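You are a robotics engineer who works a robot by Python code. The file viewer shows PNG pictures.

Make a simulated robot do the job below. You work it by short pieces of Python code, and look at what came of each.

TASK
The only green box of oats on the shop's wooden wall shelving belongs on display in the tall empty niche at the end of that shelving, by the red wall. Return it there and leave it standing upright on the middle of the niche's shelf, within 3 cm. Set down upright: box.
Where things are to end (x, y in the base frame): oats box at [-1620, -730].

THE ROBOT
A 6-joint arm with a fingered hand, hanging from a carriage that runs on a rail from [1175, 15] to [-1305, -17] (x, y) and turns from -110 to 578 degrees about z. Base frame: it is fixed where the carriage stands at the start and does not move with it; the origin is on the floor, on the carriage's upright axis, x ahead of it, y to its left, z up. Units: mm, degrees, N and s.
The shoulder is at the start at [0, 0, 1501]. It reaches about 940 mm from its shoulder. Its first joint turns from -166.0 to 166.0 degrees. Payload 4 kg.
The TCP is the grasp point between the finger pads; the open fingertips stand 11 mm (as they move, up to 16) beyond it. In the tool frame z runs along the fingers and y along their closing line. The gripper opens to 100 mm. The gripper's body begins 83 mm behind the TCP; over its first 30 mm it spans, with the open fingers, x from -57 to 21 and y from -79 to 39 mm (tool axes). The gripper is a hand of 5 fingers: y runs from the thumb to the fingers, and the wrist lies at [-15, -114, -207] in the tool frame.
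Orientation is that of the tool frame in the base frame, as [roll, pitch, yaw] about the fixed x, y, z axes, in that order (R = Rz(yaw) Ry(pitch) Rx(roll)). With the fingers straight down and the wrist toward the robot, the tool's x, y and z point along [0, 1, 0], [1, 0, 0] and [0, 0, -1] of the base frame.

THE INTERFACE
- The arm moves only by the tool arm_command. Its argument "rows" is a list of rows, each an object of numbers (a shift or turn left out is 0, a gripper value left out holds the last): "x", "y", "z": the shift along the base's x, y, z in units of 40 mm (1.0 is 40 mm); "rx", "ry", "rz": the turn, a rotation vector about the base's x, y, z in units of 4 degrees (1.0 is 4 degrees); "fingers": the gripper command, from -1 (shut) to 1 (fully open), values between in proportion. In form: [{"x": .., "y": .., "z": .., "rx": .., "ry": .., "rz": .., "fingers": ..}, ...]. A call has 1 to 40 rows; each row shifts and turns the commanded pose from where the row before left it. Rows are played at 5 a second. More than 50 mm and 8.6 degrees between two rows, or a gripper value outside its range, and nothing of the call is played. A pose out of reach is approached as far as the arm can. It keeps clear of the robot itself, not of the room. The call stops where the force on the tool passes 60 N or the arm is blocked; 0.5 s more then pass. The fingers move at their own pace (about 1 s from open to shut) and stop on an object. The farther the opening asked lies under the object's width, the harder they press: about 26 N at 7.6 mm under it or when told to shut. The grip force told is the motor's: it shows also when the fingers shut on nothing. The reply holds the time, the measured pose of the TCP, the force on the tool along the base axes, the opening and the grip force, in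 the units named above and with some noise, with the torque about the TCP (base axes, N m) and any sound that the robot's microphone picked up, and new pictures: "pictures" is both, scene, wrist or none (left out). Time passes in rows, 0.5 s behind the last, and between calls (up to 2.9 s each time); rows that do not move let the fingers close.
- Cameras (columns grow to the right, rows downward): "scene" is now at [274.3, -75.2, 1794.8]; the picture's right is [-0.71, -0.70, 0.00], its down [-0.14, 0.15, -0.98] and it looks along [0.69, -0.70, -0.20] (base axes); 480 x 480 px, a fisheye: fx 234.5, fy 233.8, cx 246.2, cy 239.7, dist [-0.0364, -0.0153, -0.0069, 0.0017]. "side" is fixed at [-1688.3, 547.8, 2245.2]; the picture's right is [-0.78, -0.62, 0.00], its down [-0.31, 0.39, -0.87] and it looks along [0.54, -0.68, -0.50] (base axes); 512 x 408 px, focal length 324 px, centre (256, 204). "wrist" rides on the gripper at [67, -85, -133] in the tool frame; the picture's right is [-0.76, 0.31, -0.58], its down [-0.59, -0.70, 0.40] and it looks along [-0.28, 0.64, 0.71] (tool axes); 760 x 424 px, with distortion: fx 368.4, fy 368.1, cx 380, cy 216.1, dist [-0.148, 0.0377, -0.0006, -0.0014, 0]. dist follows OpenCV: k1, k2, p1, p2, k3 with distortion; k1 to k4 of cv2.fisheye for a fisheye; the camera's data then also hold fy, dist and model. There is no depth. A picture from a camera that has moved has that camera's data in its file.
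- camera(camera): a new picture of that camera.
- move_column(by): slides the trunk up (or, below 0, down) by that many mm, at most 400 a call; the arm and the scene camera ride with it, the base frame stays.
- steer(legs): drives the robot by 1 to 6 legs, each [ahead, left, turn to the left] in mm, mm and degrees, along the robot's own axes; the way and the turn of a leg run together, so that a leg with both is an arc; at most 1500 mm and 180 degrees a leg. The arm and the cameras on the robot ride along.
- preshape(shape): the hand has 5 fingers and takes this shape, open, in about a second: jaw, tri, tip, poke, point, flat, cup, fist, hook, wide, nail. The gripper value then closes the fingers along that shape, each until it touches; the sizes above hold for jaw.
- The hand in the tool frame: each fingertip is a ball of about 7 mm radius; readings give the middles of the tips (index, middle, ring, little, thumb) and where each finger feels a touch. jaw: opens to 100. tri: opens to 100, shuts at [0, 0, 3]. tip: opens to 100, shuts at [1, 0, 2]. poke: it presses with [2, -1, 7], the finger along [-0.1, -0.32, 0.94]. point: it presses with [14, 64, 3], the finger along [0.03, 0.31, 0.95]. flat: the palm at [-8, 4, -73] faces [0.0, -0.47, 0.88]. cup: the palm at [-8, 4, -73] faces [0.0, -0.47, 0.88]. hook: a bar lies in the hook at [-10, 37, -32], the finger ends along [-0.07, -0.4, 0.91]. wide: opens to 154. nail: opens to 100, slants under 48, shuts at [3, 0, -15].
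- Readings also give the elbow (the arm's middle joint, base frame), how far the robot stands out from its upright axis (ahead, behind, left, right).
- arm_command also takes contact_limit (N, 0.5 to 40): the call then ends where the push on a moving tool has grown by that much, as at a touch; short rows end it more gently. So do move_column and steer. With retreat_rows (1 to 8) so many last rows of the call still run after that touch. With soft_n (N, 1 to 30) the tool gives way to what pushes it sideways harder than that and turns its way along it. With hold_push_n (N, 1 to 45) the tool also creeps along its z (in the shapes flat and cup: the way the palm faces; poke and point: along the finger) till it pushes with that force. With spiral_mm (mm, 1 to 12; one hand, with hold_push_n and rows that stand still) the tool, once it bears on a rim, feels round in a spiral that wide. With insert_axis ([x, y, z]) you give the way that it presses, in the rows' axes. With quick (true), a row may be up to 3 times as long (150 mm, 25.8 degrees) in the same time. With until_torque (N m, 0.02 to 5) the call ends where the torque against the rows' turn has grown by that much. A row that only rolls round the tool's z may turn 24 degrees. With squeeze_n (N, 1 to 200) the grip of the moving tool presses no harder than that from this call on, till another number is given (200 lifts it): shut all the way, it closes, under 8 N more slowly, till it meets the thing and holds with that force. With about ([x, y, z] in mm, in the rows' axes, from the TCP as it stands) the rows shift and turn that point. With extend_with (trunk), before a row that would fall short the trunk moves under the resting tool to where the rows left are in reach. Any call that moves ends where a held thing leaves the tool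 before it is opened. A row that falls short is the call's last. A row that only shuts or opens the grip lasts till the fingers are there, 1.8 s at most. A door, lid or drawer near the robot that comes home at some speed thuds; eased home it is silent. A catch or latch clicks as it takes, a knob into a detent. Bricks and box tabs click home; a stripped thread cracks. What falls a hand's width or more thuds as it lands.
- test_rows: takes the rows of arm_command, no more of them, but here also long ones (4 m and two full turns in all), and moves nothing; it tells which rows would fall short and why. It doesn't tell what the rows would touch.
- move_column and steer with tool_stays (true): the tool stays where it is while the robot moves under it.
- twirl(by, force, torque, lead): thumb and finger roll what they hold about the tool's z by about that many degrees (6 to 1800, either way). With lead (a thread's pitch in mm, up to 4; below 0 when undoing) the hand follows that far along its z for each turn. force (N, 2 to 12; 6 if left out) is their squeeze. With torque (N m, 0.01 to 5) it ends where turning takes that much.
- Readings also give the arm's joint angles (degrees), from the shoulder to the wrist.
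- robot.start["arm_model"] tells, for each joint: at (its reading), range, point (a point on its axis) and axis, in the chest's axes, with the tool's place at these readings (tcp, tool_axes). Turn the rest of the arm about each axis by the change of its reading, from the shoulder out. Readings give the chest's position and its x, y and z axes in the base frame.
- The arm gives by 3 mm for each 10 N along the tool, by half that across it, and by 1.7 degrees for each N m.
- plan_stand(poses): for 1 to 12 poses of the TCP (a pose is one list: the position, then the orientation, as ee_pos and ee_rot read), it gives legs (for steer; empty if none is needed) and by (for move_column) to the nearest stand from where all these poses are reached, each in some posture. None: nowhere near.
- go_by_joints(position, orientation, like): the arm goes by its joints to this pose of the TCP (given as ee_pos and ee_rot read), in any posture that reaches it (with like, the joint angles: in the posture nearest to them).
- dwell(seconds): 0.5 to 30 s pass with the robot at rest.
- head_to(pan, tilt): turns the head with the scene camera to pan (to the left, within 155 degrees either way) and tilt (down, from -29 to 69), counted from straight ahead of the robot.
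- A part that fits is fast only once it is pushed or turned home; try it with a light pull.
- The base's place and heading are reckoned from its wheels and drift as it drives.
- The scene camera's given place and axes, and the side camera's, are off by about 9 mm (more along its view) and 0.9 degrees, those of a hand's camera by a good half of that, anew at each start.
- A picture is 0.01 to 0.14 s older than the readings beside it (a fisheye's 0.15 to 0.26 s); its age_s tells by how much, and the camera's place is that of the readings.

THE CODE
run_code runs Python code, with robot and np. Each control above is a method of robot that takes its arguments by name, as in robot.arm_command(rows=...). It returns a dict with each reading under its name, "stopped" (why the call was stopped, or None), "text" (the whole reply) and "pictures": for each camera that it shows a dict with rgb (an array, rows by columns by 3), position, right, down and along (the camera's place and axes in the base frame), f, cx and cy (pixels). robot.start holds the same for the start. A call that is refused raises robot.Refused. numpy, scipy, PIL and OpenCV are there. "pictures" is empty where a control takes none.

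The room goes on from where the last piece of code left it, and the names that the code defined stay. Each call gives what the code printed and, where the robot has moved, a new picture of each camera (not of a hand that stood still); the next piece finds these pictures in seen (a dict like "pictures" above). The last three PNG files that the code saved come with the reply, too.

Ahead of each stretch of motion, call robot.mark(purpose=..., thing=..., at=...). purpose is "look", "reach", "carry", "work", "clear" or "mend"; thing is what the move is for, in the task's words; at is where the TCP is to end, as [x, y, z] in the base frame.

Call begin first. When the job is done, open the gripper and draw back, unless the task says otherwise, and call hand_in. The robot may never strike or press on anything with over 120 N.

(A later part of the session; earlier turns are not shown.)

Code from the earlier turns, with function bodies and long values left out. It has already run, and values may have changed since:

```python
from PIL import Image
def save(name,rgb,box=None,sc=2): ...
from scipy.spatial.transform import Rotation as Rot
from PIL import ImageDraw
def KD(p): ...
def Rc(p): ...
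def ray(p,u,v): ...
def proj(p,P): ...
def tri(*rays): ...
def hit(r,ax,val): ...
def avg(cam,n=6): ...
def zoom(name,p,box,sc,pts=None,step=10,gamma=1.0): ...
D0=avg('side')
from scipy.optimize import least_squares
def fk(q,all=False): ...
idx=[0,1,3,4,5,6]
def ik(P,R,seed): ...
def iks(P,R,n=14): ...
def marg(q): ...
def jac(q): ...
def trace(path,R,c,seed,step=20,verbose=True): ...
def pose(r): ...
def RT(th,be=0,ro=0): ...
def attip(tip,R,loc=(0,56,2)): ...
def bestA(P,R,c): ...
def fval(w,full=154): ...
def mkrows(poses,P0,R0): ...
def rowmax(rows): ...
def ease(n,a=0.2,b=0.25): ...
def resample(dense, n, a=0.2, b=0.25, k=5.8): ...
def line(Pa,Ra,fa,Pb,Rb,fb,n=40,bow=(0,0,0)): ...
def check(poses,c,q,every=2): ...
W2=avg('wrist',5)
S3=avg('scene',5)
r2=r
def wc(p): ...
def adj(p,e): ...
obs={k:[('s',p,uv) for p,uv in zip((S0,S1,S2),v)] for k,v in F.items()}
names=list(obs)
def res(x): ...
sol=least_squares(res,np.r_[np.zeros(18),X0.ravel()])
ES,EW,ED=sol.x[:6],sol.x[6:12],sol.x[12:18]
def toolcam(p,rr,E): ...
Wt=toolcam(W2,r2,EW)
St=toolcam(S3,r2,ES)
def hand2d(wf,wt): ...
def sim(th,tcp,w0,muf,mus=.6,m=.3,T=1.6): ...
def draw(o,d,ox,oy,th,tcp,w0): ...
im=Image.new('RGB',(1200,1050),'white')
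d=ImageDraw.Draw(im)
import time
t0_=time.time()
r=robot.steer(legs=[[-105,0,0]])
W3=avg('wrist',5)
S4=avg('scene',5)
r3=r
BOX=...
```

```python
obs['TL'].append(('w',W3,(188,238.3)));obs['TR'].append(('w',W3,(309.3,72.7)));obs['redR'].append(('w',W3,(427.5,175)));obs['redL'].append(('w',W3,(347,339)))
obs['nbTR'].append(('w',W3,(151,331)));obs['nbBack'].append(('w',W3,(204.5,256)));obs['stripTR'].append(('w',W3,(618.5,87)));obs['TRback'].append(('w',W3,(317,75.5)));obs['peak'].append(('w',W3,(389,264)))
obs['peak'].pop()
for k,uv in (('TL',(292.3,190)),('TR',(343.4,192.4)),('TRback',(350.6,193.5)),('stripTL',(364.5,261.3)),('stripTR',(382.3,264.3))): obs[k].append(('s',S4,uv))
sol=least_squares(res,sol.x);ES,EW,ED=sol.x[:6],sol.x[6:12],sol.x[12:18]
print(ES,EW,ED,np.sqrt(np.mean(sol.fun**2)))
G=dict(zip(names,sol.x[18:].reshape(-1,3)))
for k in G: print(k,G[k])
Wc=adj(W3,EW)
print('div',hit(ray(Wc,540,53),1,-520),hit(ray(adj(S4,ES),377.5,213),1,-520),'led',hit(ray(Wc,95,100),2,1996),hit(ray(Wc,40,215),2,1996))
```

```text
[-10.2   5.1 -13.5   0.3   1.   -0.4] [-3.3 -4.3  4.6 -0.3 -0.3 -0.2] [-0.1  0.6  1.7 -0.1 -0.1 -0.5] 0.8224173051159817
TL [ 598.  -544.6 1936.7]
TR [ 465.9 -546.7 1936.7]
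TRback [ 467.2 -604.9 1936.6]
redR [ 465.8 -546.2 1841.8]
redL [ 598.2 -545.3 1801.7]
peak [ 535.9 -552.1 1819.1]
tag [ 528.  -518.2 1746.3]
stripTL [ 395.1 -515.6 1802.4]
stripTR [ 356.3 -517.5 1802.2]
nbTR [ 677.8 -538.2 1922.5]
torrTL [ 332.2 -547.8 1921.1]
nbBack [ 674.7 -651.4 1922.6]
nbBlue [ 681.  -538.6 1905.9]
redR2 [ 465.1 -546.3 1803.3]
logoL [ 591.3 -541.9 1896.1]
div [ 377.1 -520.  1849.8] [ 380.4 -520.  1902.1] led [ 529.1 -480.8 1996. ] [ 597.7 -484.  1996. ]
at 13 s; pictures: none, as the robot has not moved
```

```python
from scipy.interpolate import PchipInterpolator
def spl(wps,n=80,full=154):
    # wps: x,y,z,theta,beta,width
    w=np.array(wps,float);L=np.r_[0,np.cumsum(np.maximum(np.linalg.norm(np.diff(w[:,:3],axis=0),axis=1),3*np.abs(np.diff(w[:,3]))))]
    v=PchipInterpolator(L,w)(np.linspace(0,L[-1],n))
    return [(a[:3],RT(a[3],a[4]),fval(a[5],full)) for a in v]
def rectd(p,x0,x1,y0,y1): return np.hypot(np.maximum(0,np.maximum(x0-p[:,0],p[:,0]-x1)),np.maximum(0,np.maximum(y0-p[:,1],p[:,1]-y1)))
BACK=np.array([[.8*b+.6*a,-.6*b+.8*a] for a,b in zip(np.linspace(-40,-230,39),np.interp(-np.linspace(-40,-230,39),[40,55,80,135,200,230],[77,77,68,63,72,77]))])
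P0,R0=pose(r3);c=np.array(r3['chest position'])
dense=spl([[*P0,55,0,66],[501,-490,1861,57,0,140],[499,-533,1868,62,0,154],[510,-584,1868,68,0,135]])
ps=resample(dense,14,0.2,0.3,k=3)
for P,R,f in ps:
    B=R[:2,1:];C,n1,n2=hand2d((f+1)*77,(f+1)*77);p=C[:,:2]@B.T+P[:2];bk=BACK@B.T+P[:2]
    print(P.round(),round((f+1)*77),'box',(rectd(p,466,598,-604,-545)-C[:,2]).min().round(),'divider',min((rectd(p,340,380,-900,-517)-C[:,2]).min(),rectd(bk,340,380,-900,-517).min()).round(),'strip',rectd(bk,355,395,-520,-513).min().round())
rows=mkrows(ps,P0,R0);print(rowmax(rows));check(ps,c,np.array(r3['joint angles']),3)
print(robot.test_rows(rows=rows)['text'])
```

```text
[ 513. -464. 1845.] 74 box 35.0 divider 81.0 strip 71.0
[ 510. -469. 1849.] 92 box 23.0 divider 73.0 strip 65.0
[ 505. -477. 1855.] 118 box 8.0 divider 56.0 strip 54.0
[ 501. -487. 1860.] 138 box 7.0 divider 42.0 strip 42.0
[ 500. -499. 1863.] 145 box 12.0 divider 37.0 strip 30.0
[ 500. -511. 1866.] 150 box 14.0 divider 34.0 strip 21.0
[ 499. -523. 1868.] 153 box 15.0 divider 29.0 strip 14.0
[ 499. -535. 1868.] 154 box 14.0 divider 26.0 strip 10.0
[ 500. -547. 1868.] 153 box 14.0 divider 24.0 strip 9.0
[ 502. -559. 1868.] 149 box 15.0 divider 21.0 strip 6.0
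[ 505. -569. 1868.] 144 box 15.0 divider 18.0 strip 3.0
[ 507. -577. 1868.] 140 box 15.0 divider 15.0 strip 1.0
[ 509. -582. 1868.] 137 box 12.0 divider 13.0 strip 0.0
[ 510. -584. 1868.] 135 box 10.0 divider 13.0 strip 0.0
(np.float64(12.203088133747128), np.float64(1.5016))
0 [ 513. -464. 1845.] [ 23.  75.  93.  80. -40.  16.] e 0.0 dq 1 det -1.26 miny -512.0
3 [ 501. -487. 1860.] [ 27.  77.  91.  78. -46.  16.] e 0.0 dq 2 det -1.16 miny -553.0
6 [ 499. -523. 1868.] [ 33.  77.  88.  69. -55.  25.] e 0.0 dq 4 det -1.01 miny -599.0
9 [ 502. -559. 1868.] [ 40.  76.  85.  51. -61.  43.] e 0.0 dq 7 det -0.85 miny -637.0
12 [ 509. -582. 1868.] [ 44.  75.  82.  35. -63.  58.] e 0.0 dq 4 det -0.76 miny -655.0
13 [ 510. -584. 1868.] [ 45.  75.  82.  33. -63.  60.] e 0.0 dq 2 det -0.76 miny -657.0
every row is in reach
fingertips at the last pose, as now bent (base frame): [[499.0, -623.0, 1874.0], [498.0, -623.0, 1857.0], [495.0, -621.0, 1841.0], [480.0, -617.0, 1825.0], [528.0, -547.0, 1868.0]]
at 13 s; pictures: scene, wrist, side
```

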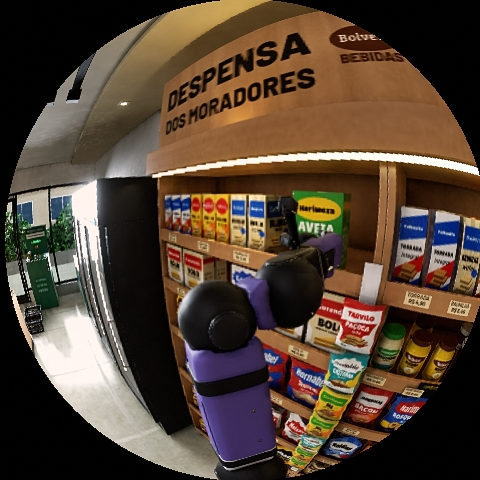

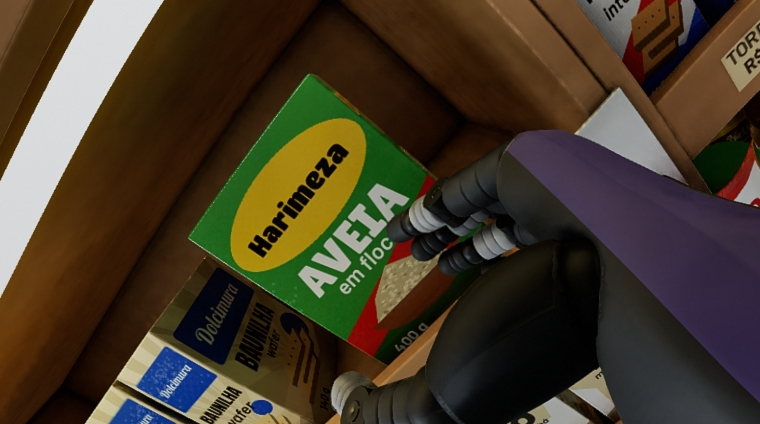

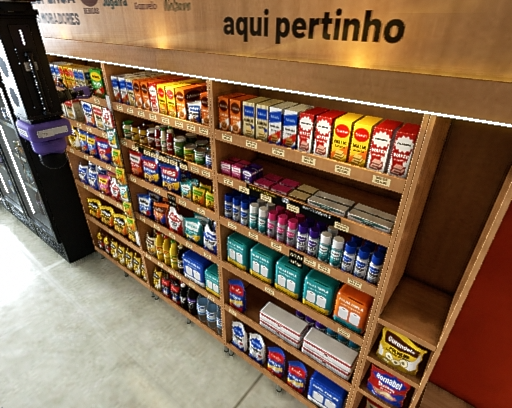

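```python
dense=spl([[*P0,55,0,66],[503,-476,1862,56,0,148],[500,-533,1874,62,0,154],[511,-584,1874,67,0,138]])
ps=resample(dense,16,0.3,0.3,k=3)
for P,R,f in ps:
    B=R[:2,1:];C,n1,n2=hand2d((f+1)*77,(f+1)*77);p=C[:,:2]@B.T+P[:2];bk=BACK@B.T+P[:2]
    print(P.round(),round((f+1)*77),'box',(rectd(p,466,598,-604,-545)-C[:,2]).min().round(),'divider',min((rectd(p,340,380,-900,-517)-C[:,2]).min(),rectd(bk,340,380,-900,-517).min()).round())
rows=mkrows(ps,P0,R0)
robot.mark(purpose='reach',thing='green box of oats',at=[511,-584,1874])
r=robot.arm_command(rows=rows); print(r['text'])
W4=avg('wrist',4); S5=avg('scene',4); r4=r
BOX=np.array([G[k] for k in('TL','TR','TRback','redR','redR2','redL')])
zoom('a.png',W4,(0,0,760,424),1.8,proj(adj(W4,EW),BOX),step=40,gamma=.7)
zoom('b.png',S5,(260,150,450,330),6,proj(adj(S5,ES),BOX))
```

```text
[ 514. -463. 1845.] 74 box 37.0 divider 82.0
[ 511. -465. 1849.] 91 box 28.0 divider 76.0
[ 508. -468. 1853.] 115 box 18.0 divider 64.0
[ 504. -473. 1860.] 142 box 14.0 divider 46.0
[ 502. -482. 1865.] 150 box 15.0 divider 38.0
[ 501. -493. 1868.] 152 box 15.0 divider 35.0
[ 501. -505. 1871.] 153 box 16.0 divider 34.0
[ 500. -517. 1873.] 154 box 15.0 divider 32.0
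[ 500. -528. 1874.] 154 box 14.0 divider 28.0
[ 500. -540. 1874.] 154 box 12.0 divider 26.0
[ 502. -552. 1874.] 151 box 13.0 divider 25.0
[ 504. -563. 1874.] 148 box 14.0 divider 22.0
[ 507. -571. 1874.] 144 box 15.0 divider 19.0
[ 509. -578. 1874.] 141 box 15.0 divider 17.0
[ 510. -582. 1874.] 139 box 12.0 divider 16.0
[ 511. -584. 1874.] 138 box 10.0 divider 16.0
time: 16.1
ee_pos: [510.3, -583.2, 1874.7]
ee_rot: [-166.3, -89.7, -37.0]
force: [-0.2, -0.5, -0.7]
torque: [-0.03, -0.01, 0.01]
gripper_width: 137.9
grip_force: 0.0
shape: wide
fingertips: [[5.9, 75.4, -13.0], [-10.5, 76.3, -8.3], [-27.1, 75.9, -13.0], [-44.9, 70.6, -34.6], [0.6, -77.7, -8.9]]
joint angles: [43.6, 76.8, 0.0, 80.2, 37.8, -62.1, 55.5]
elbow: [284.5, -254.5, 1586.7]
joints allow a turn about the tool's z of: [50.0, -130.0]
trunk travel left (down, up): [-589.0, 11.0]
robot x, y, heading: [14.3, 0.8, 0.0]
stands out: [527.0, 100.0, 100.0, 660.0]
chest position: [17.2, 0.2, 1636.8]
chest axes: [[1.0, 0.0, 0.0], [0.0, 1.0, 0.0], [0.0, 0.0, 1.0]]
head pan, tilt: [-45.4, 11.8]
at 16 s; pictures: scene, wrist, side, a.png, b.png
```

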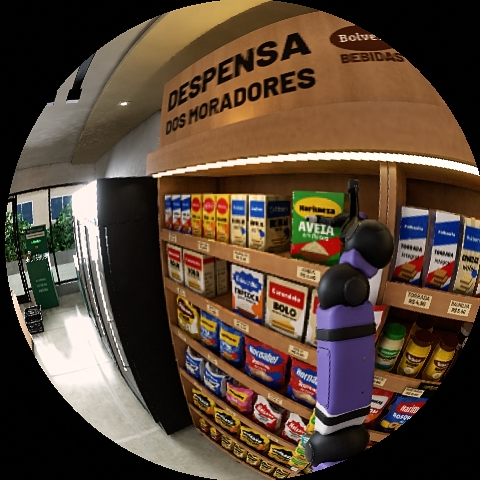

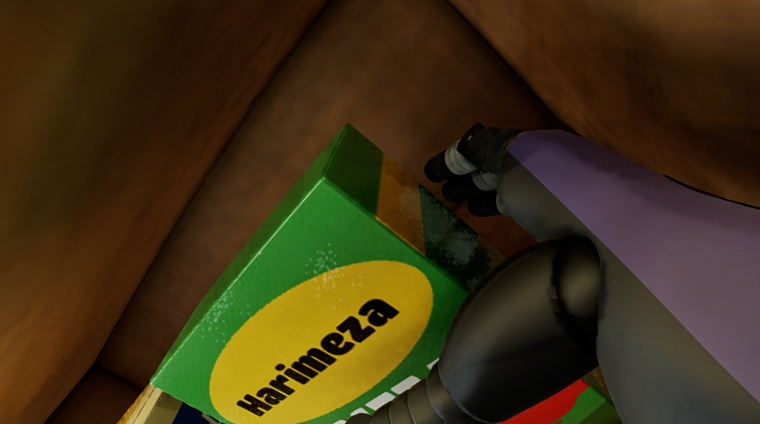

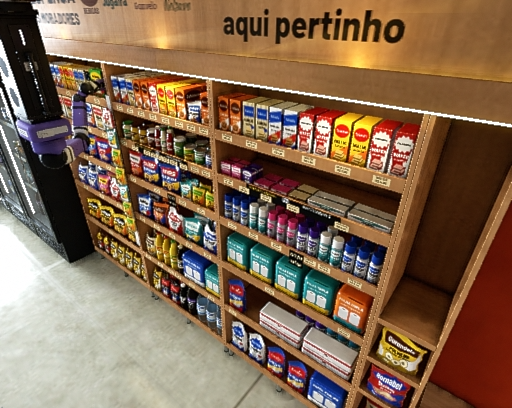

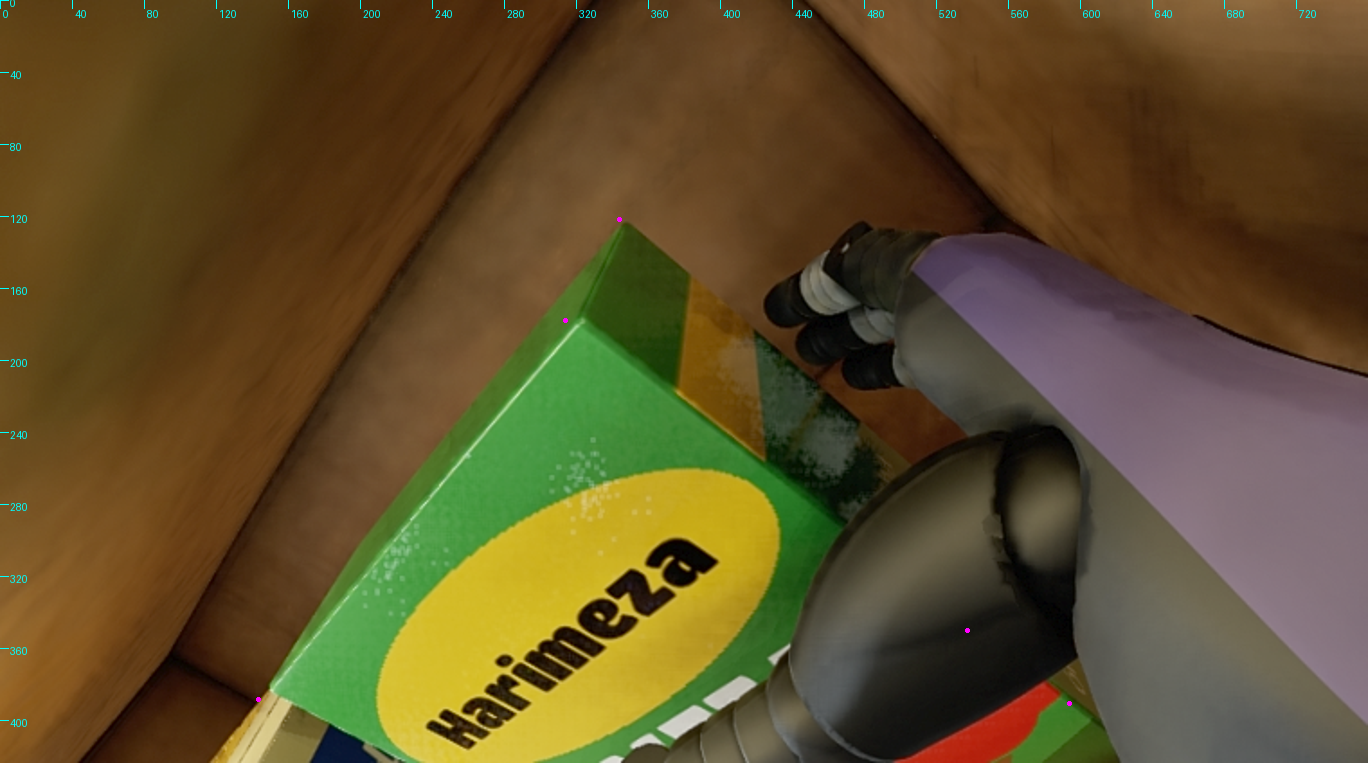

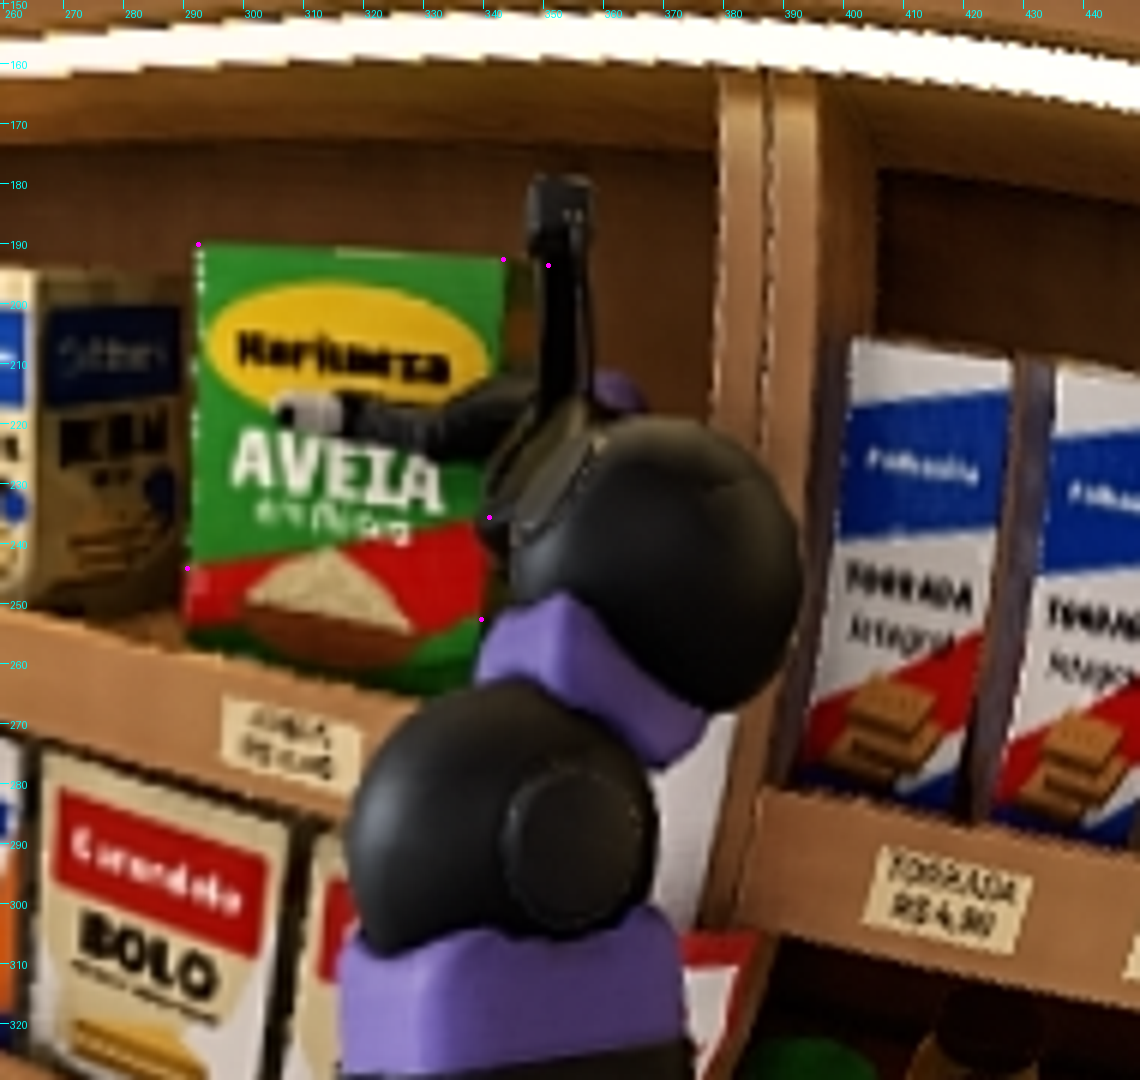

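```python
f_free=robot.camera(camera='wrist')
robot.mark(purpose='reach',thing='green box of oats',at=[511,-584,1874])
rows=[{'fingers':fval(w)} for w in (115,98,86,76,66,56,44,25,0)]+[{'fingers':-1}]*2
r=robot.arm_command(rows=rows); print(r['text'])
W5=avg('wrist',4); S6=avg('scene',4); r5=r
zoom('a.png',W5,(0,0,760,424),1.8,step=40,gamma=.7)
zoom('b.png',S6,(260,150,450,330),6,proj(adj(S6,ES),BOX))
```

```text
time: 20.4
ee_pos: [510.5, -583.0, 1874.7]
ee_rot: [149.1, -89.7, 7.8]
force: [0.6, 0.0, 0.1]
mean force: [-0.14, 0.02, 0.15]
torque: [-0.07, 0.06, 0.06]
gripper_width: 48.1
grip_force: 25.6
shape: wide
fingertips: [[5.4, 31.6, 4.4], [-11.1, 32.7, 3.6], [-28.7, 32.8, 1.1], [-43.6, 37.7, -14.1], [1.0, -31.7, 3.6]]
touch: [[7.2, 27.4, -19.4], [-11.0, 26.5, 3.3], [-28.1, 27.2, 1.2], [-43.8, 28.1, -30.2], [1.0, -27.8, 4.6]]
joint angles: [43.6, 76.8, 0.0, 80.3, 37.7, -62.1, 55.5]
elbow: [284.5, -254.5, 1586.7]
joints allow a turn about the tool's z of: [50.0, -130.0]
trunk travel left (down, up): [-589.0, 11.0]
robot x, y, heading: [14.3, 0.8, 0.0]
stands out: [521.0, 100.0, 100.0, 630.0]
chest position: [17.2, 0.2, 1636.8]
chest axes: [[1.0, 0.0, 0.0], [0.0, 1.0, 0.0], [0.0, 0.0, 1.0]]
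head pan, tilt: [-45.4, 11.8]
at 20 s; pictures: scene, wrist, side, a.png, b.png
```

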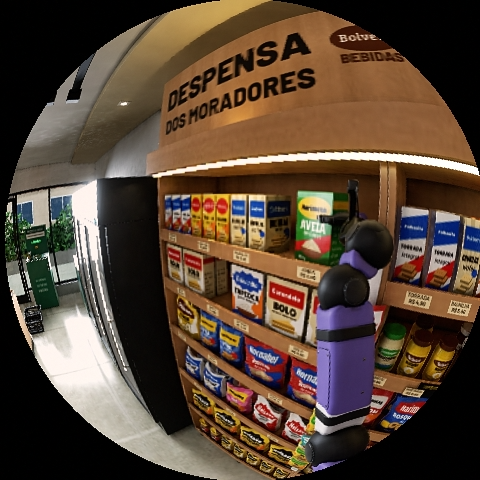

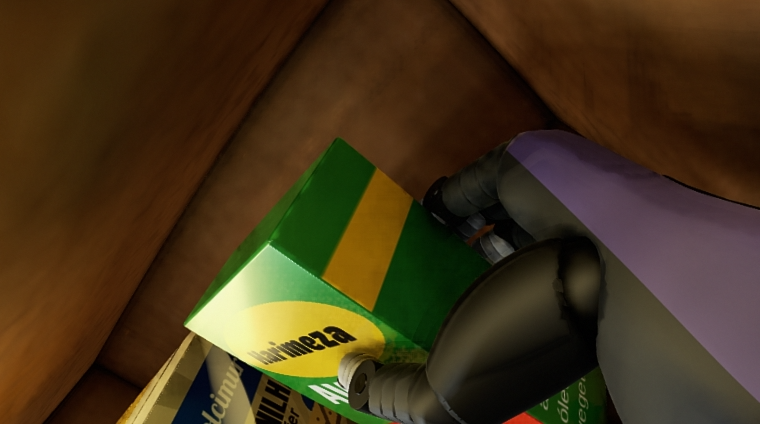

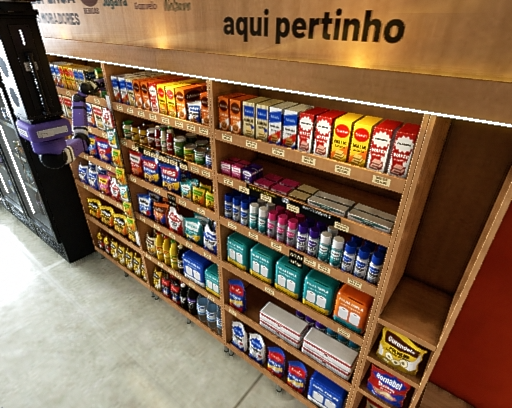

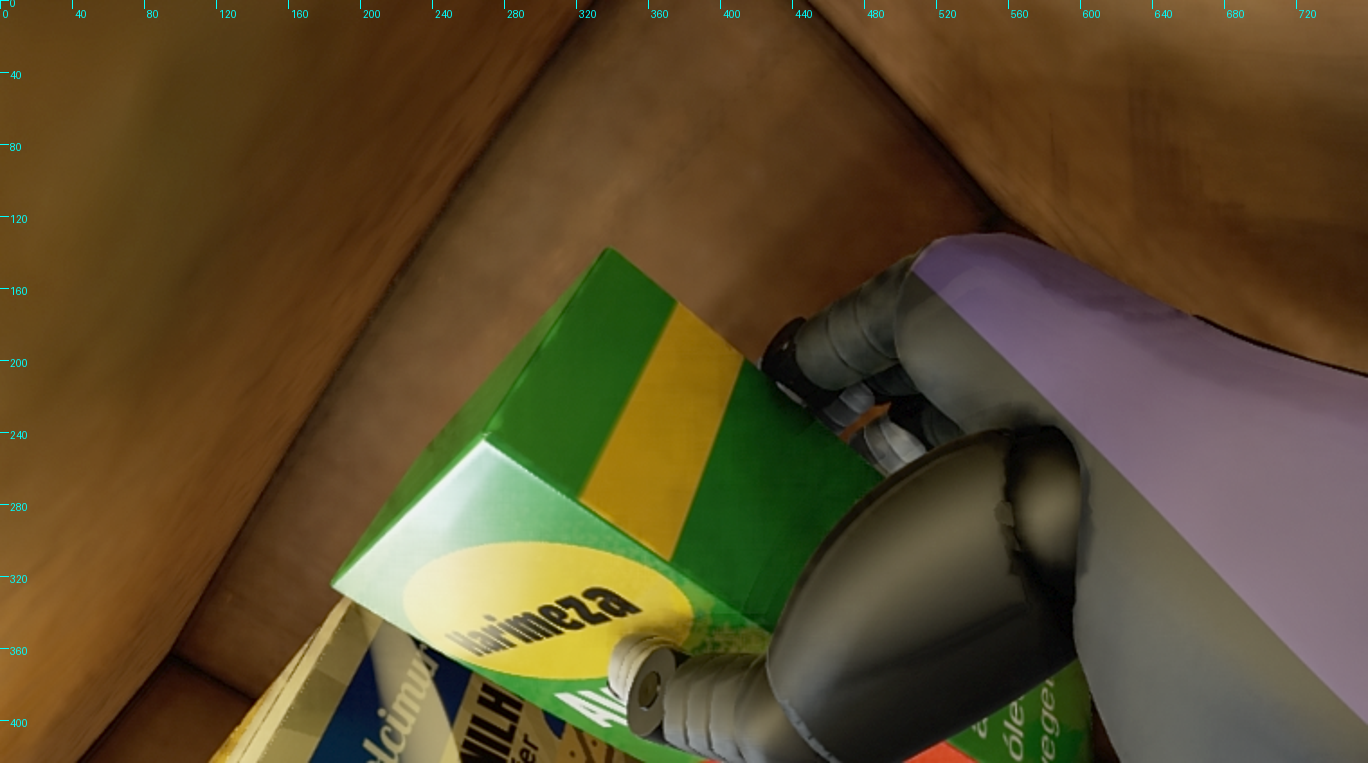

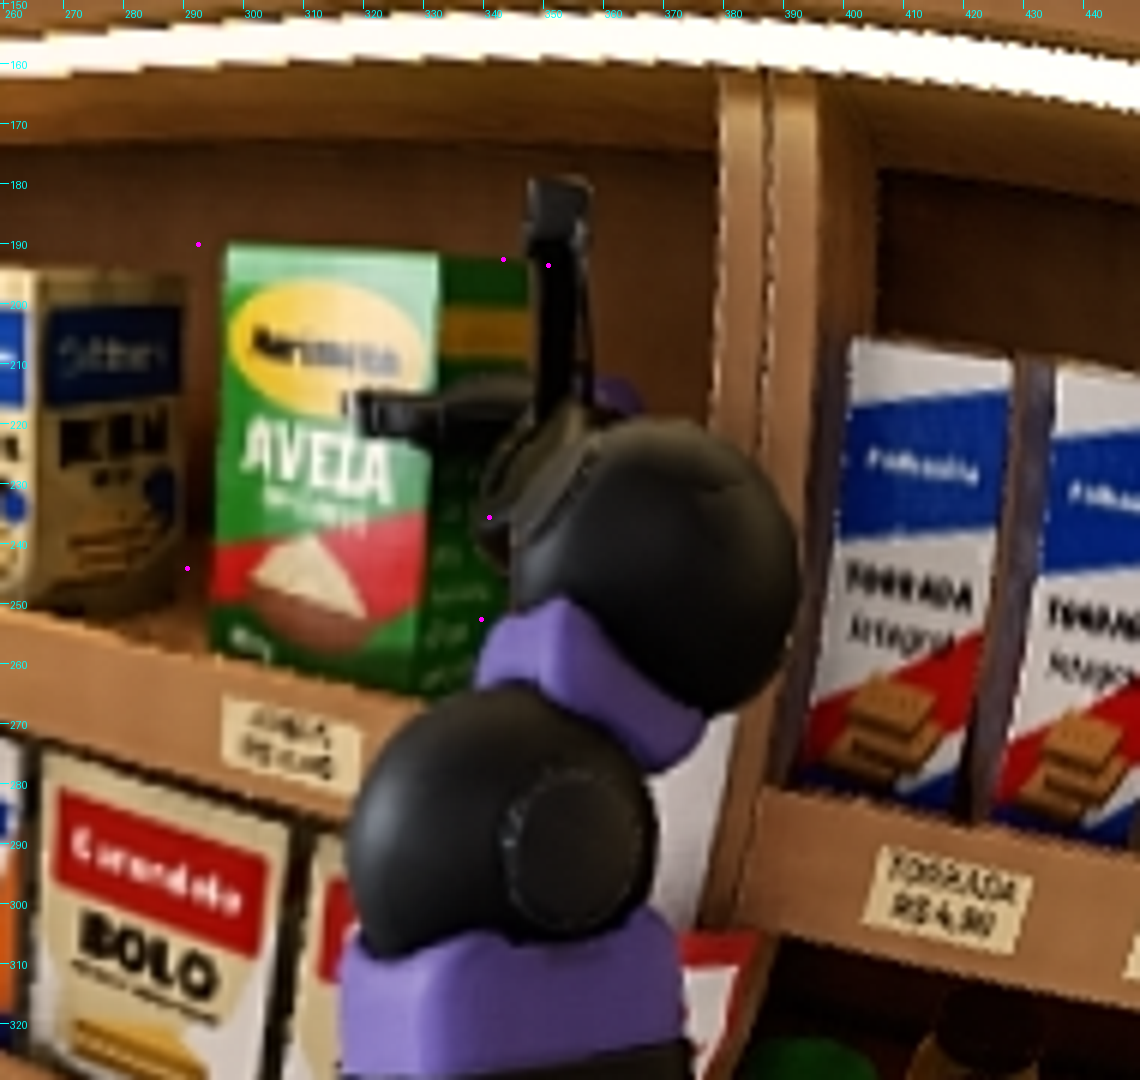

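```python
obs['TL'].append(('w',W4,(150.5,383)));obs['TR'].append(('w',W4,(324,177.5)));obs['TRback'].append(('w',W4,(347.5,123)));obs['redR2'].append(('w',W4,(588,388)))
sol=least_squares(res,sol.x);ES,EW,ED=sol.x[:6],sol.x[6:12],sol.x[12:18]
print(ES,EW,np.sqrt(np.mean(sol.fun**2)))
G=dict(zip(names,sol.x[18:].reshape(-1,3)))
for k in ('TL','TR','TRback','redR2','nbTR','stripTL','tag'): print(k,G[k])
Wc=adj(W5,EW);P,R=pose(r5)
zt=G['TR'][2]
for nm,a,b in (('TR',(269,243),(332.7,191.6)),('TL',(184,325),(297,190))):
    Q,e=tri(ray(Wc,*a),ray(adj(S6,ES),*b));print(nm,Q,e,R.T@(Q-P))
Wt=toolcam(W5,r5,EW)
print('TR on y=-27',hit(ray(Wt,269,243),1,-27),'TRback on y=26.5',hit(ray(Wt,338,137),1,26.5),'TL',hit(ray(Wt,184,325),1,-27))
P0,R0=pose(r5)
robot.mark(purpose='carry',thing='green box of oats',at=[511,-584,1916])
rows=[dict(z=v/40,fingers=-1) for v in (4,8,10,10,7,3)]+[{'fingers':-1}]*2
r=robot.arm_command(rows=rows); print(r['text'])
W6=avg('wrist',4); S7=avg('scene',4); r6=r
zoom('a.png',W6,(0,0,760,424),1.8,[(269,243),(338,137),(184,325)],step=40,gamma=.7)
zoom('b.png',S7,(260,150,450,330),6)
```

```text
[ -7.1   4.5 -11.6   0.1   0.9  -0.3] [-4.5 -5.7  6.5 -0.7  0.1 -0.2] 0.8999123436266977
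TL [ 599.7 -550.  1935.2]
TR [ 466.1 -550.3 1935. ]
TRback [ 467.9 -608.  1934.8]
redR2 [ 466.3 -549.5 1802.4]
nbTR [ 678.  -540.  1920.9]
stripTL [ 395.5 -518.7 1801. ]
tag [ 528.5 -521.1 1744.8]
TR [ 490.5 -545.3 1935.6] [0.5, 0.5] [ 60.8 -26.7 -33.5]
TL [ 615.1 -595.5 1935.9] [1.1, 1.1] [ 61.7 -29.4 100.8]
TR on y=-27 [ 60.4 -27.  -34.5] TRback on y=26.5 [ 60.4  26.5 -32.3] TL [ 60.1 -27.  111.4]
time: 22.1
ee_pos: [510.2, -585.1, 1916.1]
ee_rot: [149.1, -89.7, 7.7]
force: [0.9, 0.4, -3.8]
mean force: [0.23, -0.16, -3.97]
torque: [0.05, 0.16, 0.0]
gripper_width: 47.0
grip_force: 26.0
shape: wide
fingertips: [[5.3, 30.9, 4.3], [-10.5, 31.1, 3.4], [-27.6, 31.0, 0.0], [-43.6, 37.7, -14.1], [0.0, -31.4, 4.0]]
touch: [[5.7, 27.9, 3.0], [-11.6, 26.5, 3.3], [-27.0, 25.6, 0.0], [-44.3, 26.7, -31.4], [0.4, -26.5, 3.7]]
joint angles: [43.6, 83.1, 0.0, 74.4, 38.2, -62.4, 54.9]
elbow: [288.5, -257.8, 1629.5]
joints allow a turn about the tool's z of: [50.0, -120.0]
trunk travel left (down, up): [-589.0, 11.0]
robot x, y, heading: [14.3, 0.8, 0.0]
stands out: [521.0, 100.0, 100.0, 631.0]
chest position: [17.4, -0.2, 1635.8]
chest axes: [[1.0, 0.0, -0.0002], [0.0, 1.0, 0.0003], [0.0002, -0.0003, 1.0]]
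head pan, tilt: [-45.4, 11.8]
at 22 s; pictures: scene, wrist, side, a.png, b.png
```

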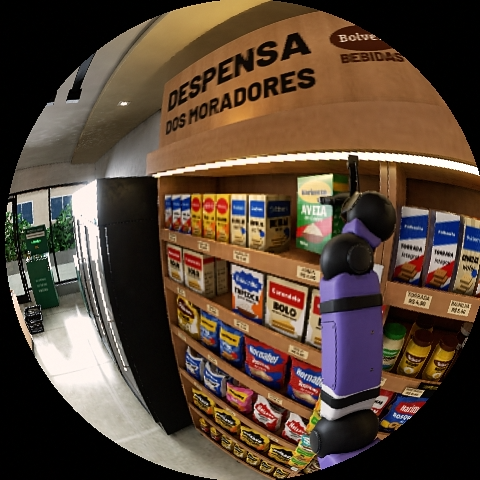

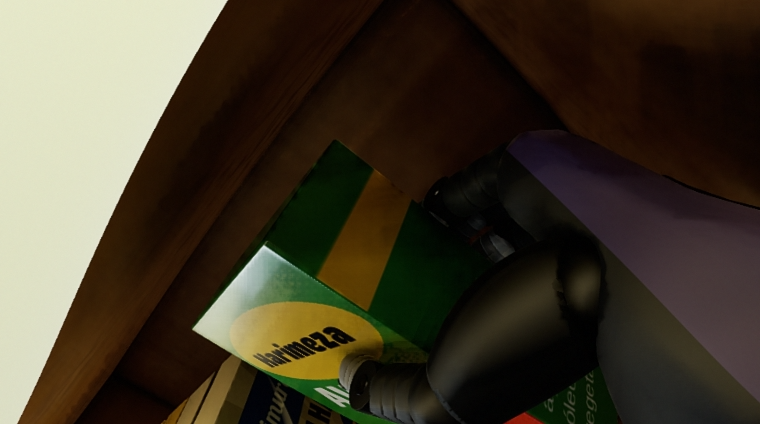

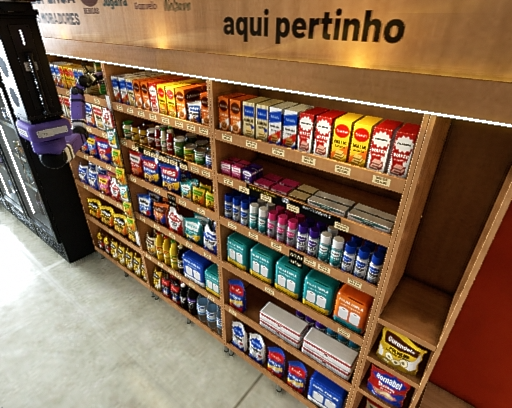

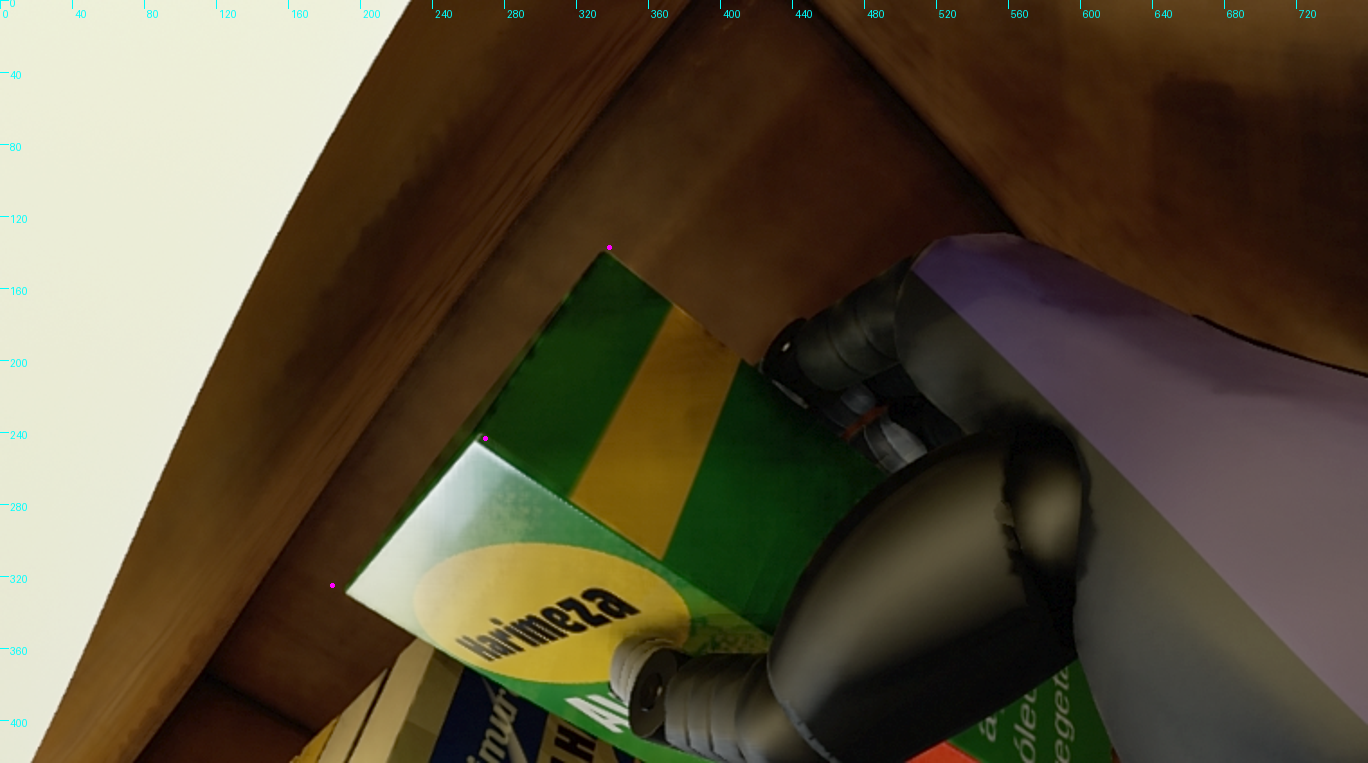

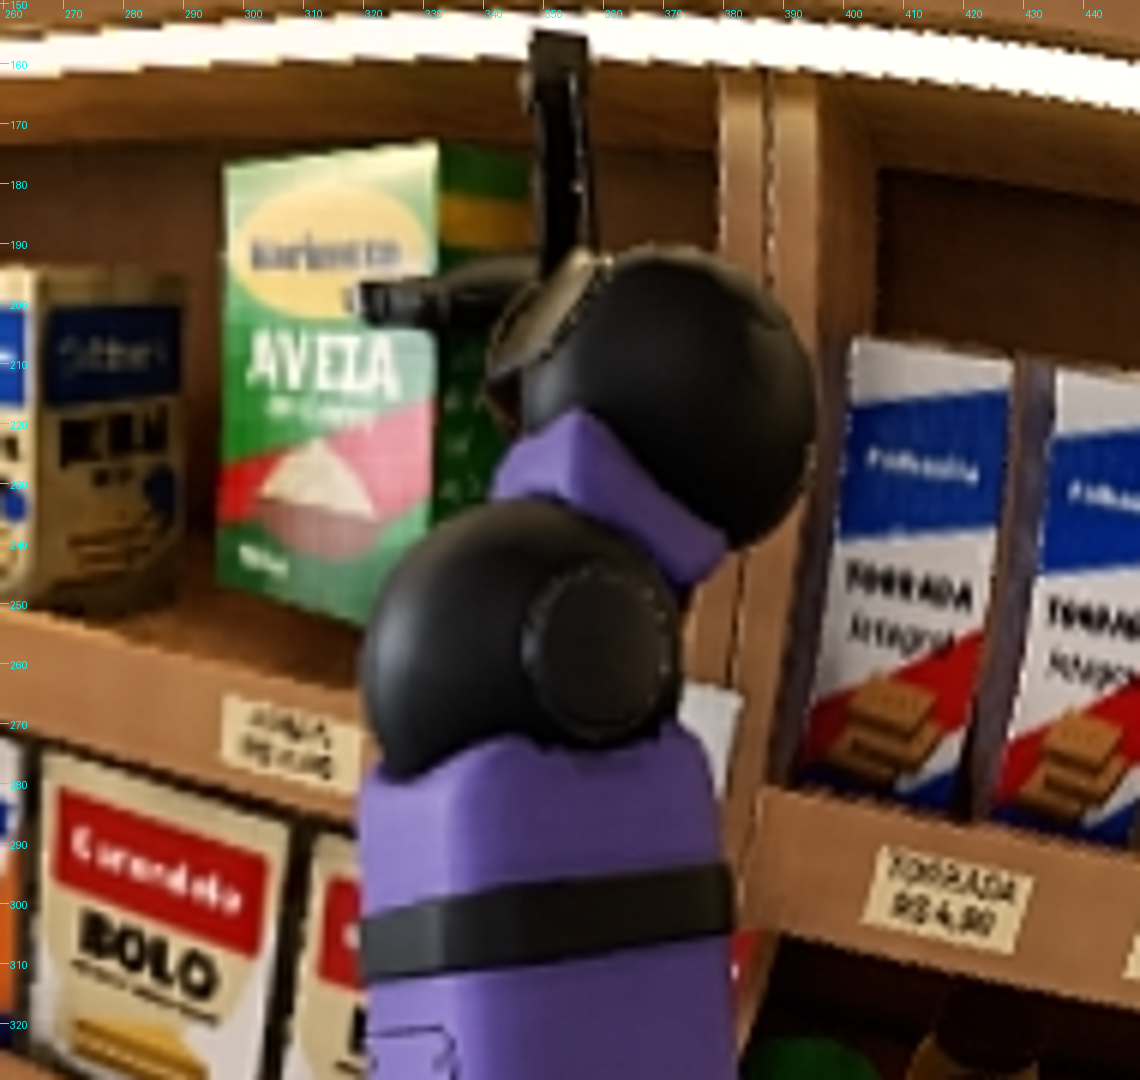

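```python
BW,BD,BH=134.,54.,190.
def boxpts(e):
    # e: top-centre xyz in tool, rotvec(deg); order: TR,TRback,TL,TLback,BR,BRback,BL,BLback
    L=np.array([[x,y,z] for x in(0,-BH) for z in(-BW/2,BW/2) for y in(-BD/2,BD/2)])
    return L@Rot.from_rotvec(np.radians(e[3:6])).as_matrix().T+e[:3]
def fitbox(views,e0):
    def f(e):
        B=boxpts(e);o=[]
        for cam,d,sg in views:
            for i,uv in d.items():
                if isinstance(i,tuple):
                    a,b=proj(cam,B[list(i)]);t=(b-a)/np.linalg.norm(b-a);o.append([(t[0]*(uv[1]-a[1])-t[1]*(uv[0]-a[0]))/sg])
                else: o.append((proj(cam,B[i])[0]-uv)/sg)
        o.append([(e[1]-0)/2])
        return np.concatenate(o)
    so=least_squares(f,e0);return so.x,np.sqrt(np.mean(so.fun**2))
e5,er=fitbox([(toolcam(W5,r5,EW),{0:(269,243),1:(338,137),2:(184,325)},1.5),(toolcam(S6,r5,ES),{0:(332.7,191.6),2:(297,190),(2,6):(294.3,250),(0,4):(329,255)},.6)],np.array([61,0,34,0,0,0.]));print(e5,er)
e6,er=fitbox([(toolcam(W6,r6,EW),{0:(264,244),1:(335.5,139.5),2:(191.5,329)},1.5),(toolcam(S7,r6,ES),{0:(332.5,173),2:(296.6,176.8),6:(295.6,246.5),(0,4):(331.5,235),(4,6):(318,253.2)},.6)],e5);print(e6,er)
P,R=pose(r6);print(boxpts(e6)@R.T+P)
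Dc=adj(D0,ED)
for z in (1090,1110,1130):
    q=np.array([hit(ray(Dc,*q),2,z) for q in [(378.5,317),(436,347),(403.5,275),(452.5,295)]]);print(z,q.ravel(),q.mean(0))
Rn=RT(32);Pn=np.array([-1620,-730,1240])-Rn@[0,0,34]
for cz in (1250,1350,1450):
    cc=np.array([-1303,-17,cz]);print(cz,[(q[idx].round(),round(np.linalg.det(jac(q)),2)) for q in iks(Pn-cc,Rn,8)])
eul=lambda R:[float(v) for v in Rot.from_matrix(R).as_euler('xyz',degrees=True)]
Rq=RT(32,2)
o=robot.plan_stand(poses=[[*map(float,Pn),*eul(Rq)],[-1620,-360,1260,*eul(Rq)]]);print(o['text'])
```

```text
[60.6 -0.5 35.4  1.5  0.3 -0.1] 0.5478832255470799
[59.  -2.  38.1  1.3 -2.   0.1] 0.7046652582955768
[[ 494.3 -548.2 1977.6]
 [ 474.1 -598.3 1977.6]
 [ 618.5 -598.1 1972.2]
 [ 598.4 -648.3 1972.2]
 [ 487.2 -545.4 1787.8]
 [ 467.1 -595.5 1787.8]
 [ 611.4 -595.3 1782.4]
 [ 591.3 -645.4 1782.4]]
1090 [-1498.   -569.2  1090.  -1734.7  -567.3  1090.  -1498.6  -915.9  1090.  -1725.7  -922.2  1090. ] [-1614.2  -743.7  1090. ]
1110 [-1501.2  -549.8  1110.  -1733.9  -548.   1110.  -1501.9  -890.5  1110.  -1725.   -896.8  1110. ] [-1615.5  -721.3  1110. ]
1130 [-1504.5  -530.5  1130.  -1733.   -528.7  1130.  -1505.1  -865.2  1130.  -1724.4  -871.3  1130. ] [-1616.8  -698.9  1130. ]
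1250 [(array([134.,  52.,  80., -47., -32., 119.]), np.float64(-1.72))]
1350 [(array([133.,  43.,  77., -42., -23., 110.]), np.float64(-1.82))]
1450 [(array([133.,  38.,  68., -39., -12., 100.]), np.float64(-1.77))]
legs: [[-1212.4, -15.5, 0.0], [0.0, 0.0, -15.0]]
by: -300.0
at 22 s; pictures: scene, wrist, side
```

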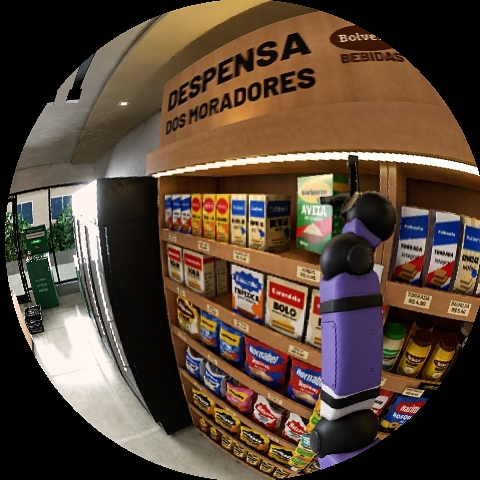

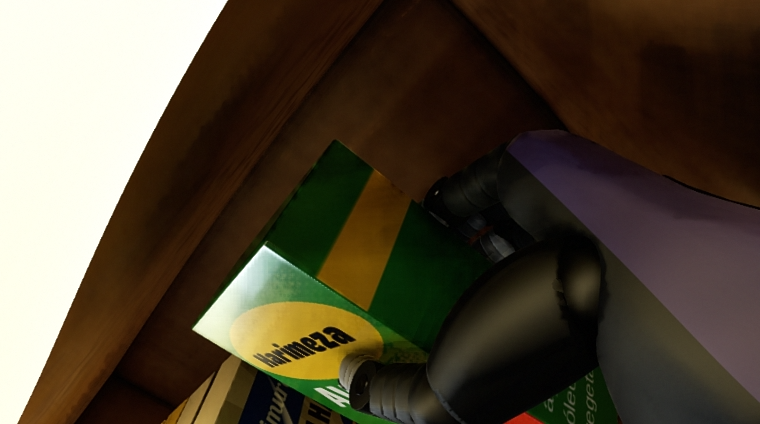

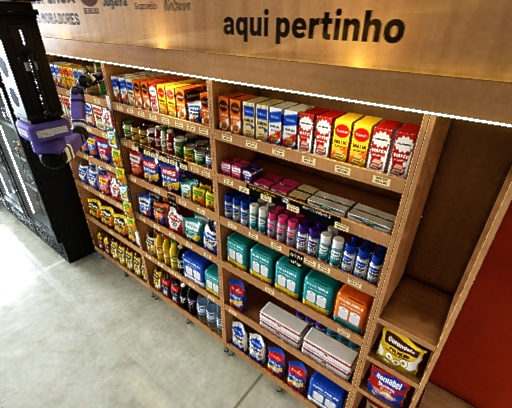

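```python
def chk2(ps,c,q,eb,every=2,head=0):
    Rh=Rot.from_euler('z',head,degrees=True).as_matrix()
    for i,(P,R,f) in enumerate(ps):
        q2,e=ik(Rh.T@(P-c),Rh.T@R,q);dq=np.abs(q2-q).max();q=q2
        B=boxpts(eb)@R.T+P;T,pts=fk(q,True);pts=pts@Rh.T+c
        if i%every==0 or i==len(ps)-1 or e>1:
            print(i,P.round(),q[idx].round(),'e',round(e,1),'dq',round(dq),'det',round(np.linalg.det(jac(q)),2),'box x',B[:,0].min().round(),B[:,0].max().round(),'miny',B[:,1].min().round(),'z',B[:,2].min().round(),'elbow',pts[3].round(),'j5',pts[4].round())
    return q
P0,R0=pose(r6);c=np.array(r6['chest position'])
wps=[[*P0,67,0,0],[514,-565,1920,67,2.3,0],[536,-500,1920,67,2.3,0],[565,-405,1918,68,2.3,0],[565,-345,1840,74,2.3,0],[490,-310,1650,88,2.3,0],[380,-300,1490,98,2.3,0],[305,-300,1445,102,2.3,0]]
dense=spl(wps,200)
# slower inside the shelf, quicker in the aisle
def timed(dense,speed,n0=3,n1=4,k=4):
    L=np.r_[0,np.cumsum([max(np.linalg.norm(v[0]-u[0]),k*np.degrees(Rot.from_matrix(v[1]@u[1].T).magnitude()),1e-6) for u,v in zip(dense[:-1],dense[1:])])]
    v=np.array([speed(d[0]) for d in dense],float);acc=4.0
    v[0]=v[-1]=3
    for i in range(1,len(v)): v[i]=min(v[i],np.sqrt(v[i-1]**2+2*acc*(L[i]-L[i-1])))
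    for i in range(len(v)-2,-1,-1): v[i]=min(v[i],np.sqrt(v[i+1]**2+2*acc*(L[i+1]-L[i])))
    t=np.r_[0,np.cumsum(np.diff(L)/((v[1:]+v[:-1])/2))];n=int(np.ceil(t[-1]));out=[]
    for tt in np.arange(1,n+1)/n*t[-1]:
        i=min(max(np.searchsorted(t,tt),1),len(t)-1);a=(tt-t[i-1])/(t[i]-t[i-1]);u,w=dense[i-1],dense[i]
        out.append((u[0]+(w[0]-u[0])*a,Rot.from_rotvec(Rot.from_matrix(w[1]@u[1].T).as_rotvec()*a).as_matrix()@u[1],u[2]+(w[2]-u[2])*a))
    return out
ps=timed(dense,lambda P:18 if P[1]<-430 else 32)
rows=mkrows(ps,P0,R0);print(len(rows),rowmax(rows))
qT=chk2(ps,c,np.array(r6['joint angles']),e6)
print(robot.test_rows(rows=rows[:40])['text'])
```

```text
35 (np.float64(31.10870746270247), np.float64(2.242))
0 [ 511. -580. 1917.] [ 43.  83.  76.  38. -62.  55.] e 0.0 dq 1 det -0.79 box x 470.0 618.0 miny -643.0 z 1785.0 elbow [ 289. -256. 1625.] j5 [ 382. -344. 1843.]
2 [ 515. -560. 1920.] [ 41.  82.  78.  43. -61.  51.] e 0.0 dq 4 det -0.83 box x 477.0 622.0 miny -622.0 z 1790.0 elbow [ 300. -243. 1621.] j5 [ 391. -321. 1843.]
4 [ 526. -528. 1920.] [ 36.  83.  80.  54. -60.  41.] e 0.0 dq 5 det -0.89 box x 487.0 633.0 miny -590.0 z 1790.0 elbow [ 319. -220. 1625.] j5 [ 407. -284. 1853.]
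6 [ 538. -495. 1920.] [ 31.  83.  82.  62. -57.  32.] e 0.0 dq 4 det -0.95 box x 499.0 644.0 miny -557.0 z 1790.0 elbow [ 336. -194. 1629.] j5 [ 420. -246. 1862.]
8 [ 550. -463. 1920.] [ 27.  84.  84.  69. -54.  26.] e 0.0 dq 3 det -1.01 box x 511.0 656.0 miny -524.0 z 1790.0 elbow [ 350. -169. 1633.] j5 [ 431. -210. 1869.]
10 [ 561. -429. 1919.] [ 22.  84.  85.  73. -51.  21.] e 0.0 dq 2 det -1.06 box x 522.0 668.0 miny -491.0 z 1789.0 elbow [ 362. -143. 1635.] j5 [ 439. -174. 1874.]
12 [ 565. -388. 1910.] [ 18.  83.  90.  80. -49.  14.] e 0.0 dq 4 det -1.05 box x 527.0 672.0 miny -447.0 z 1780.0 elbow [ 373. -113. 1629.] j5 [ 436. -133. 1873.]
14 [ 565. -354. 1862.] [ 15.  76. 101.  84. -50.   8.] e 0.0 dq 6 det -0.93 box x 528.0 672.0 miny -408.0 z 1732.0 elbow [ 374.  -95. 1583.] j5 [ 423. -108. 1831.]
16 [ 560. -334. 1804.] [ 15.  67. 112.  84. -54.   7.] e 0.9 dq 5 det -0.74 box x 524.0 667.0 miny -381.0 z 1674.0 elbow [ 362.  -90. 1523.] j5 [ 405. -101. 1771.]
17 [ 551. -328. 1775.] [ 15.  62. 117.  84. -57.   7.] e 1.5 dq 5 det -0.61 box x 516.0 658.0 miny -371.0 z 1645.0 elbow [ 350.  -90. 1493.] j5 [ 391. -101. 1742.]
18 [ 539. -322. 1747.] [ 16.  57. 122.  84. -60.   7.] e 1.5 dq 5 det -0.47 box x 505.0 646.0 miny -362.0 z 1617.0 elbow [ 336.  -92. 1464.] j5 [ 375. -103. 1713.]
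20 [ 512. -314. 1691.] [ 19.  46. 132.  81. -67.  11.] e 0.0 dq 6 det -0.23 box x 479.0 617.0 miny -347.0 z 1562.0 elbow [ 297.  -95. 1407.] j5 [ 340. -110. 1656.]
22 [ 483. -309. 1637.] [ 31.  25. 138.  21. -70.  72.] e 0.0 dq 44 det -0.12 box x 452.0 587.0 miny -335.0 z 1507.0 elbow [ 182.  -99. 1316.] j5 [ 275. -156. 1544.]
24 [ 453. -304. 1582.] [ 48.  14. 141. -28. -60. 117.] e 0.0 dq 15 det -0.25 box x 420.0 558.0 miny -332.0 z 1452.0 elbow [ 103.  -97. 1286.] j5 [ 196. -201. 1497.]
26 [ 418. -301. 1531.] [ 59.   5. 142. -42. -47. 125.] e 0.0 dq 7 det -0.39 box x 384.0 524.0 miny -330.0 z 1401.0 elbow [  55.  -62. 1270.] j5 [ 141. -206. 1459.]
28 [ 378. -300. 1489.] [ 71.  -1. 141. -53. -33. 129.] e 0.0 dq 7 det -0.49 box x 343.0 485.0 miny -331.0 z 1359.0 elbow [  27.  -27. 1264.] j5 [  89. -207. 1429.]
30 [ 342. -300. 1464.] [ 82.  -4. 140. -63. -23. 131.] e 0.0 dq 5 det -0.55 box x 306.0 449.0 miny -332.0 z 1334.0 elbow [  19.   -9. 1263.] j5 [  47. -209. 1415.]
32 [ 317. -300. 1451.] [ 89.  -5. 139. -69. -16. 132.] e 0.0 dq 3 det -0.58 box x 281.0 424.0 miny -332.0 z 1321.0 elbow [  17.   -3. 1263.] j5 [  19. -209. 1408.]
34 [ 305. -300. 1445.] [ 93.  -6. 138. -72. -13. 132.] e 0.0 dq 1 det -0.6 box x 268.0 412.0 miny -332.0 z 1315.0 elbow [  17.   -2. 1263.] j5 [   6. -210. 1406.]
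every row is in reach
fingertips at the last pose, as now bent (base frame): [[316.0, -329.0, 1450.0], [317.0, -328.0, 1434.0], [313.0, -329.0, 1418.0], [302.0, -339.0, 1402.0], [303.0, -267.0, 1446.0]]
at 22 s; pictures: scene, wrist, side
```

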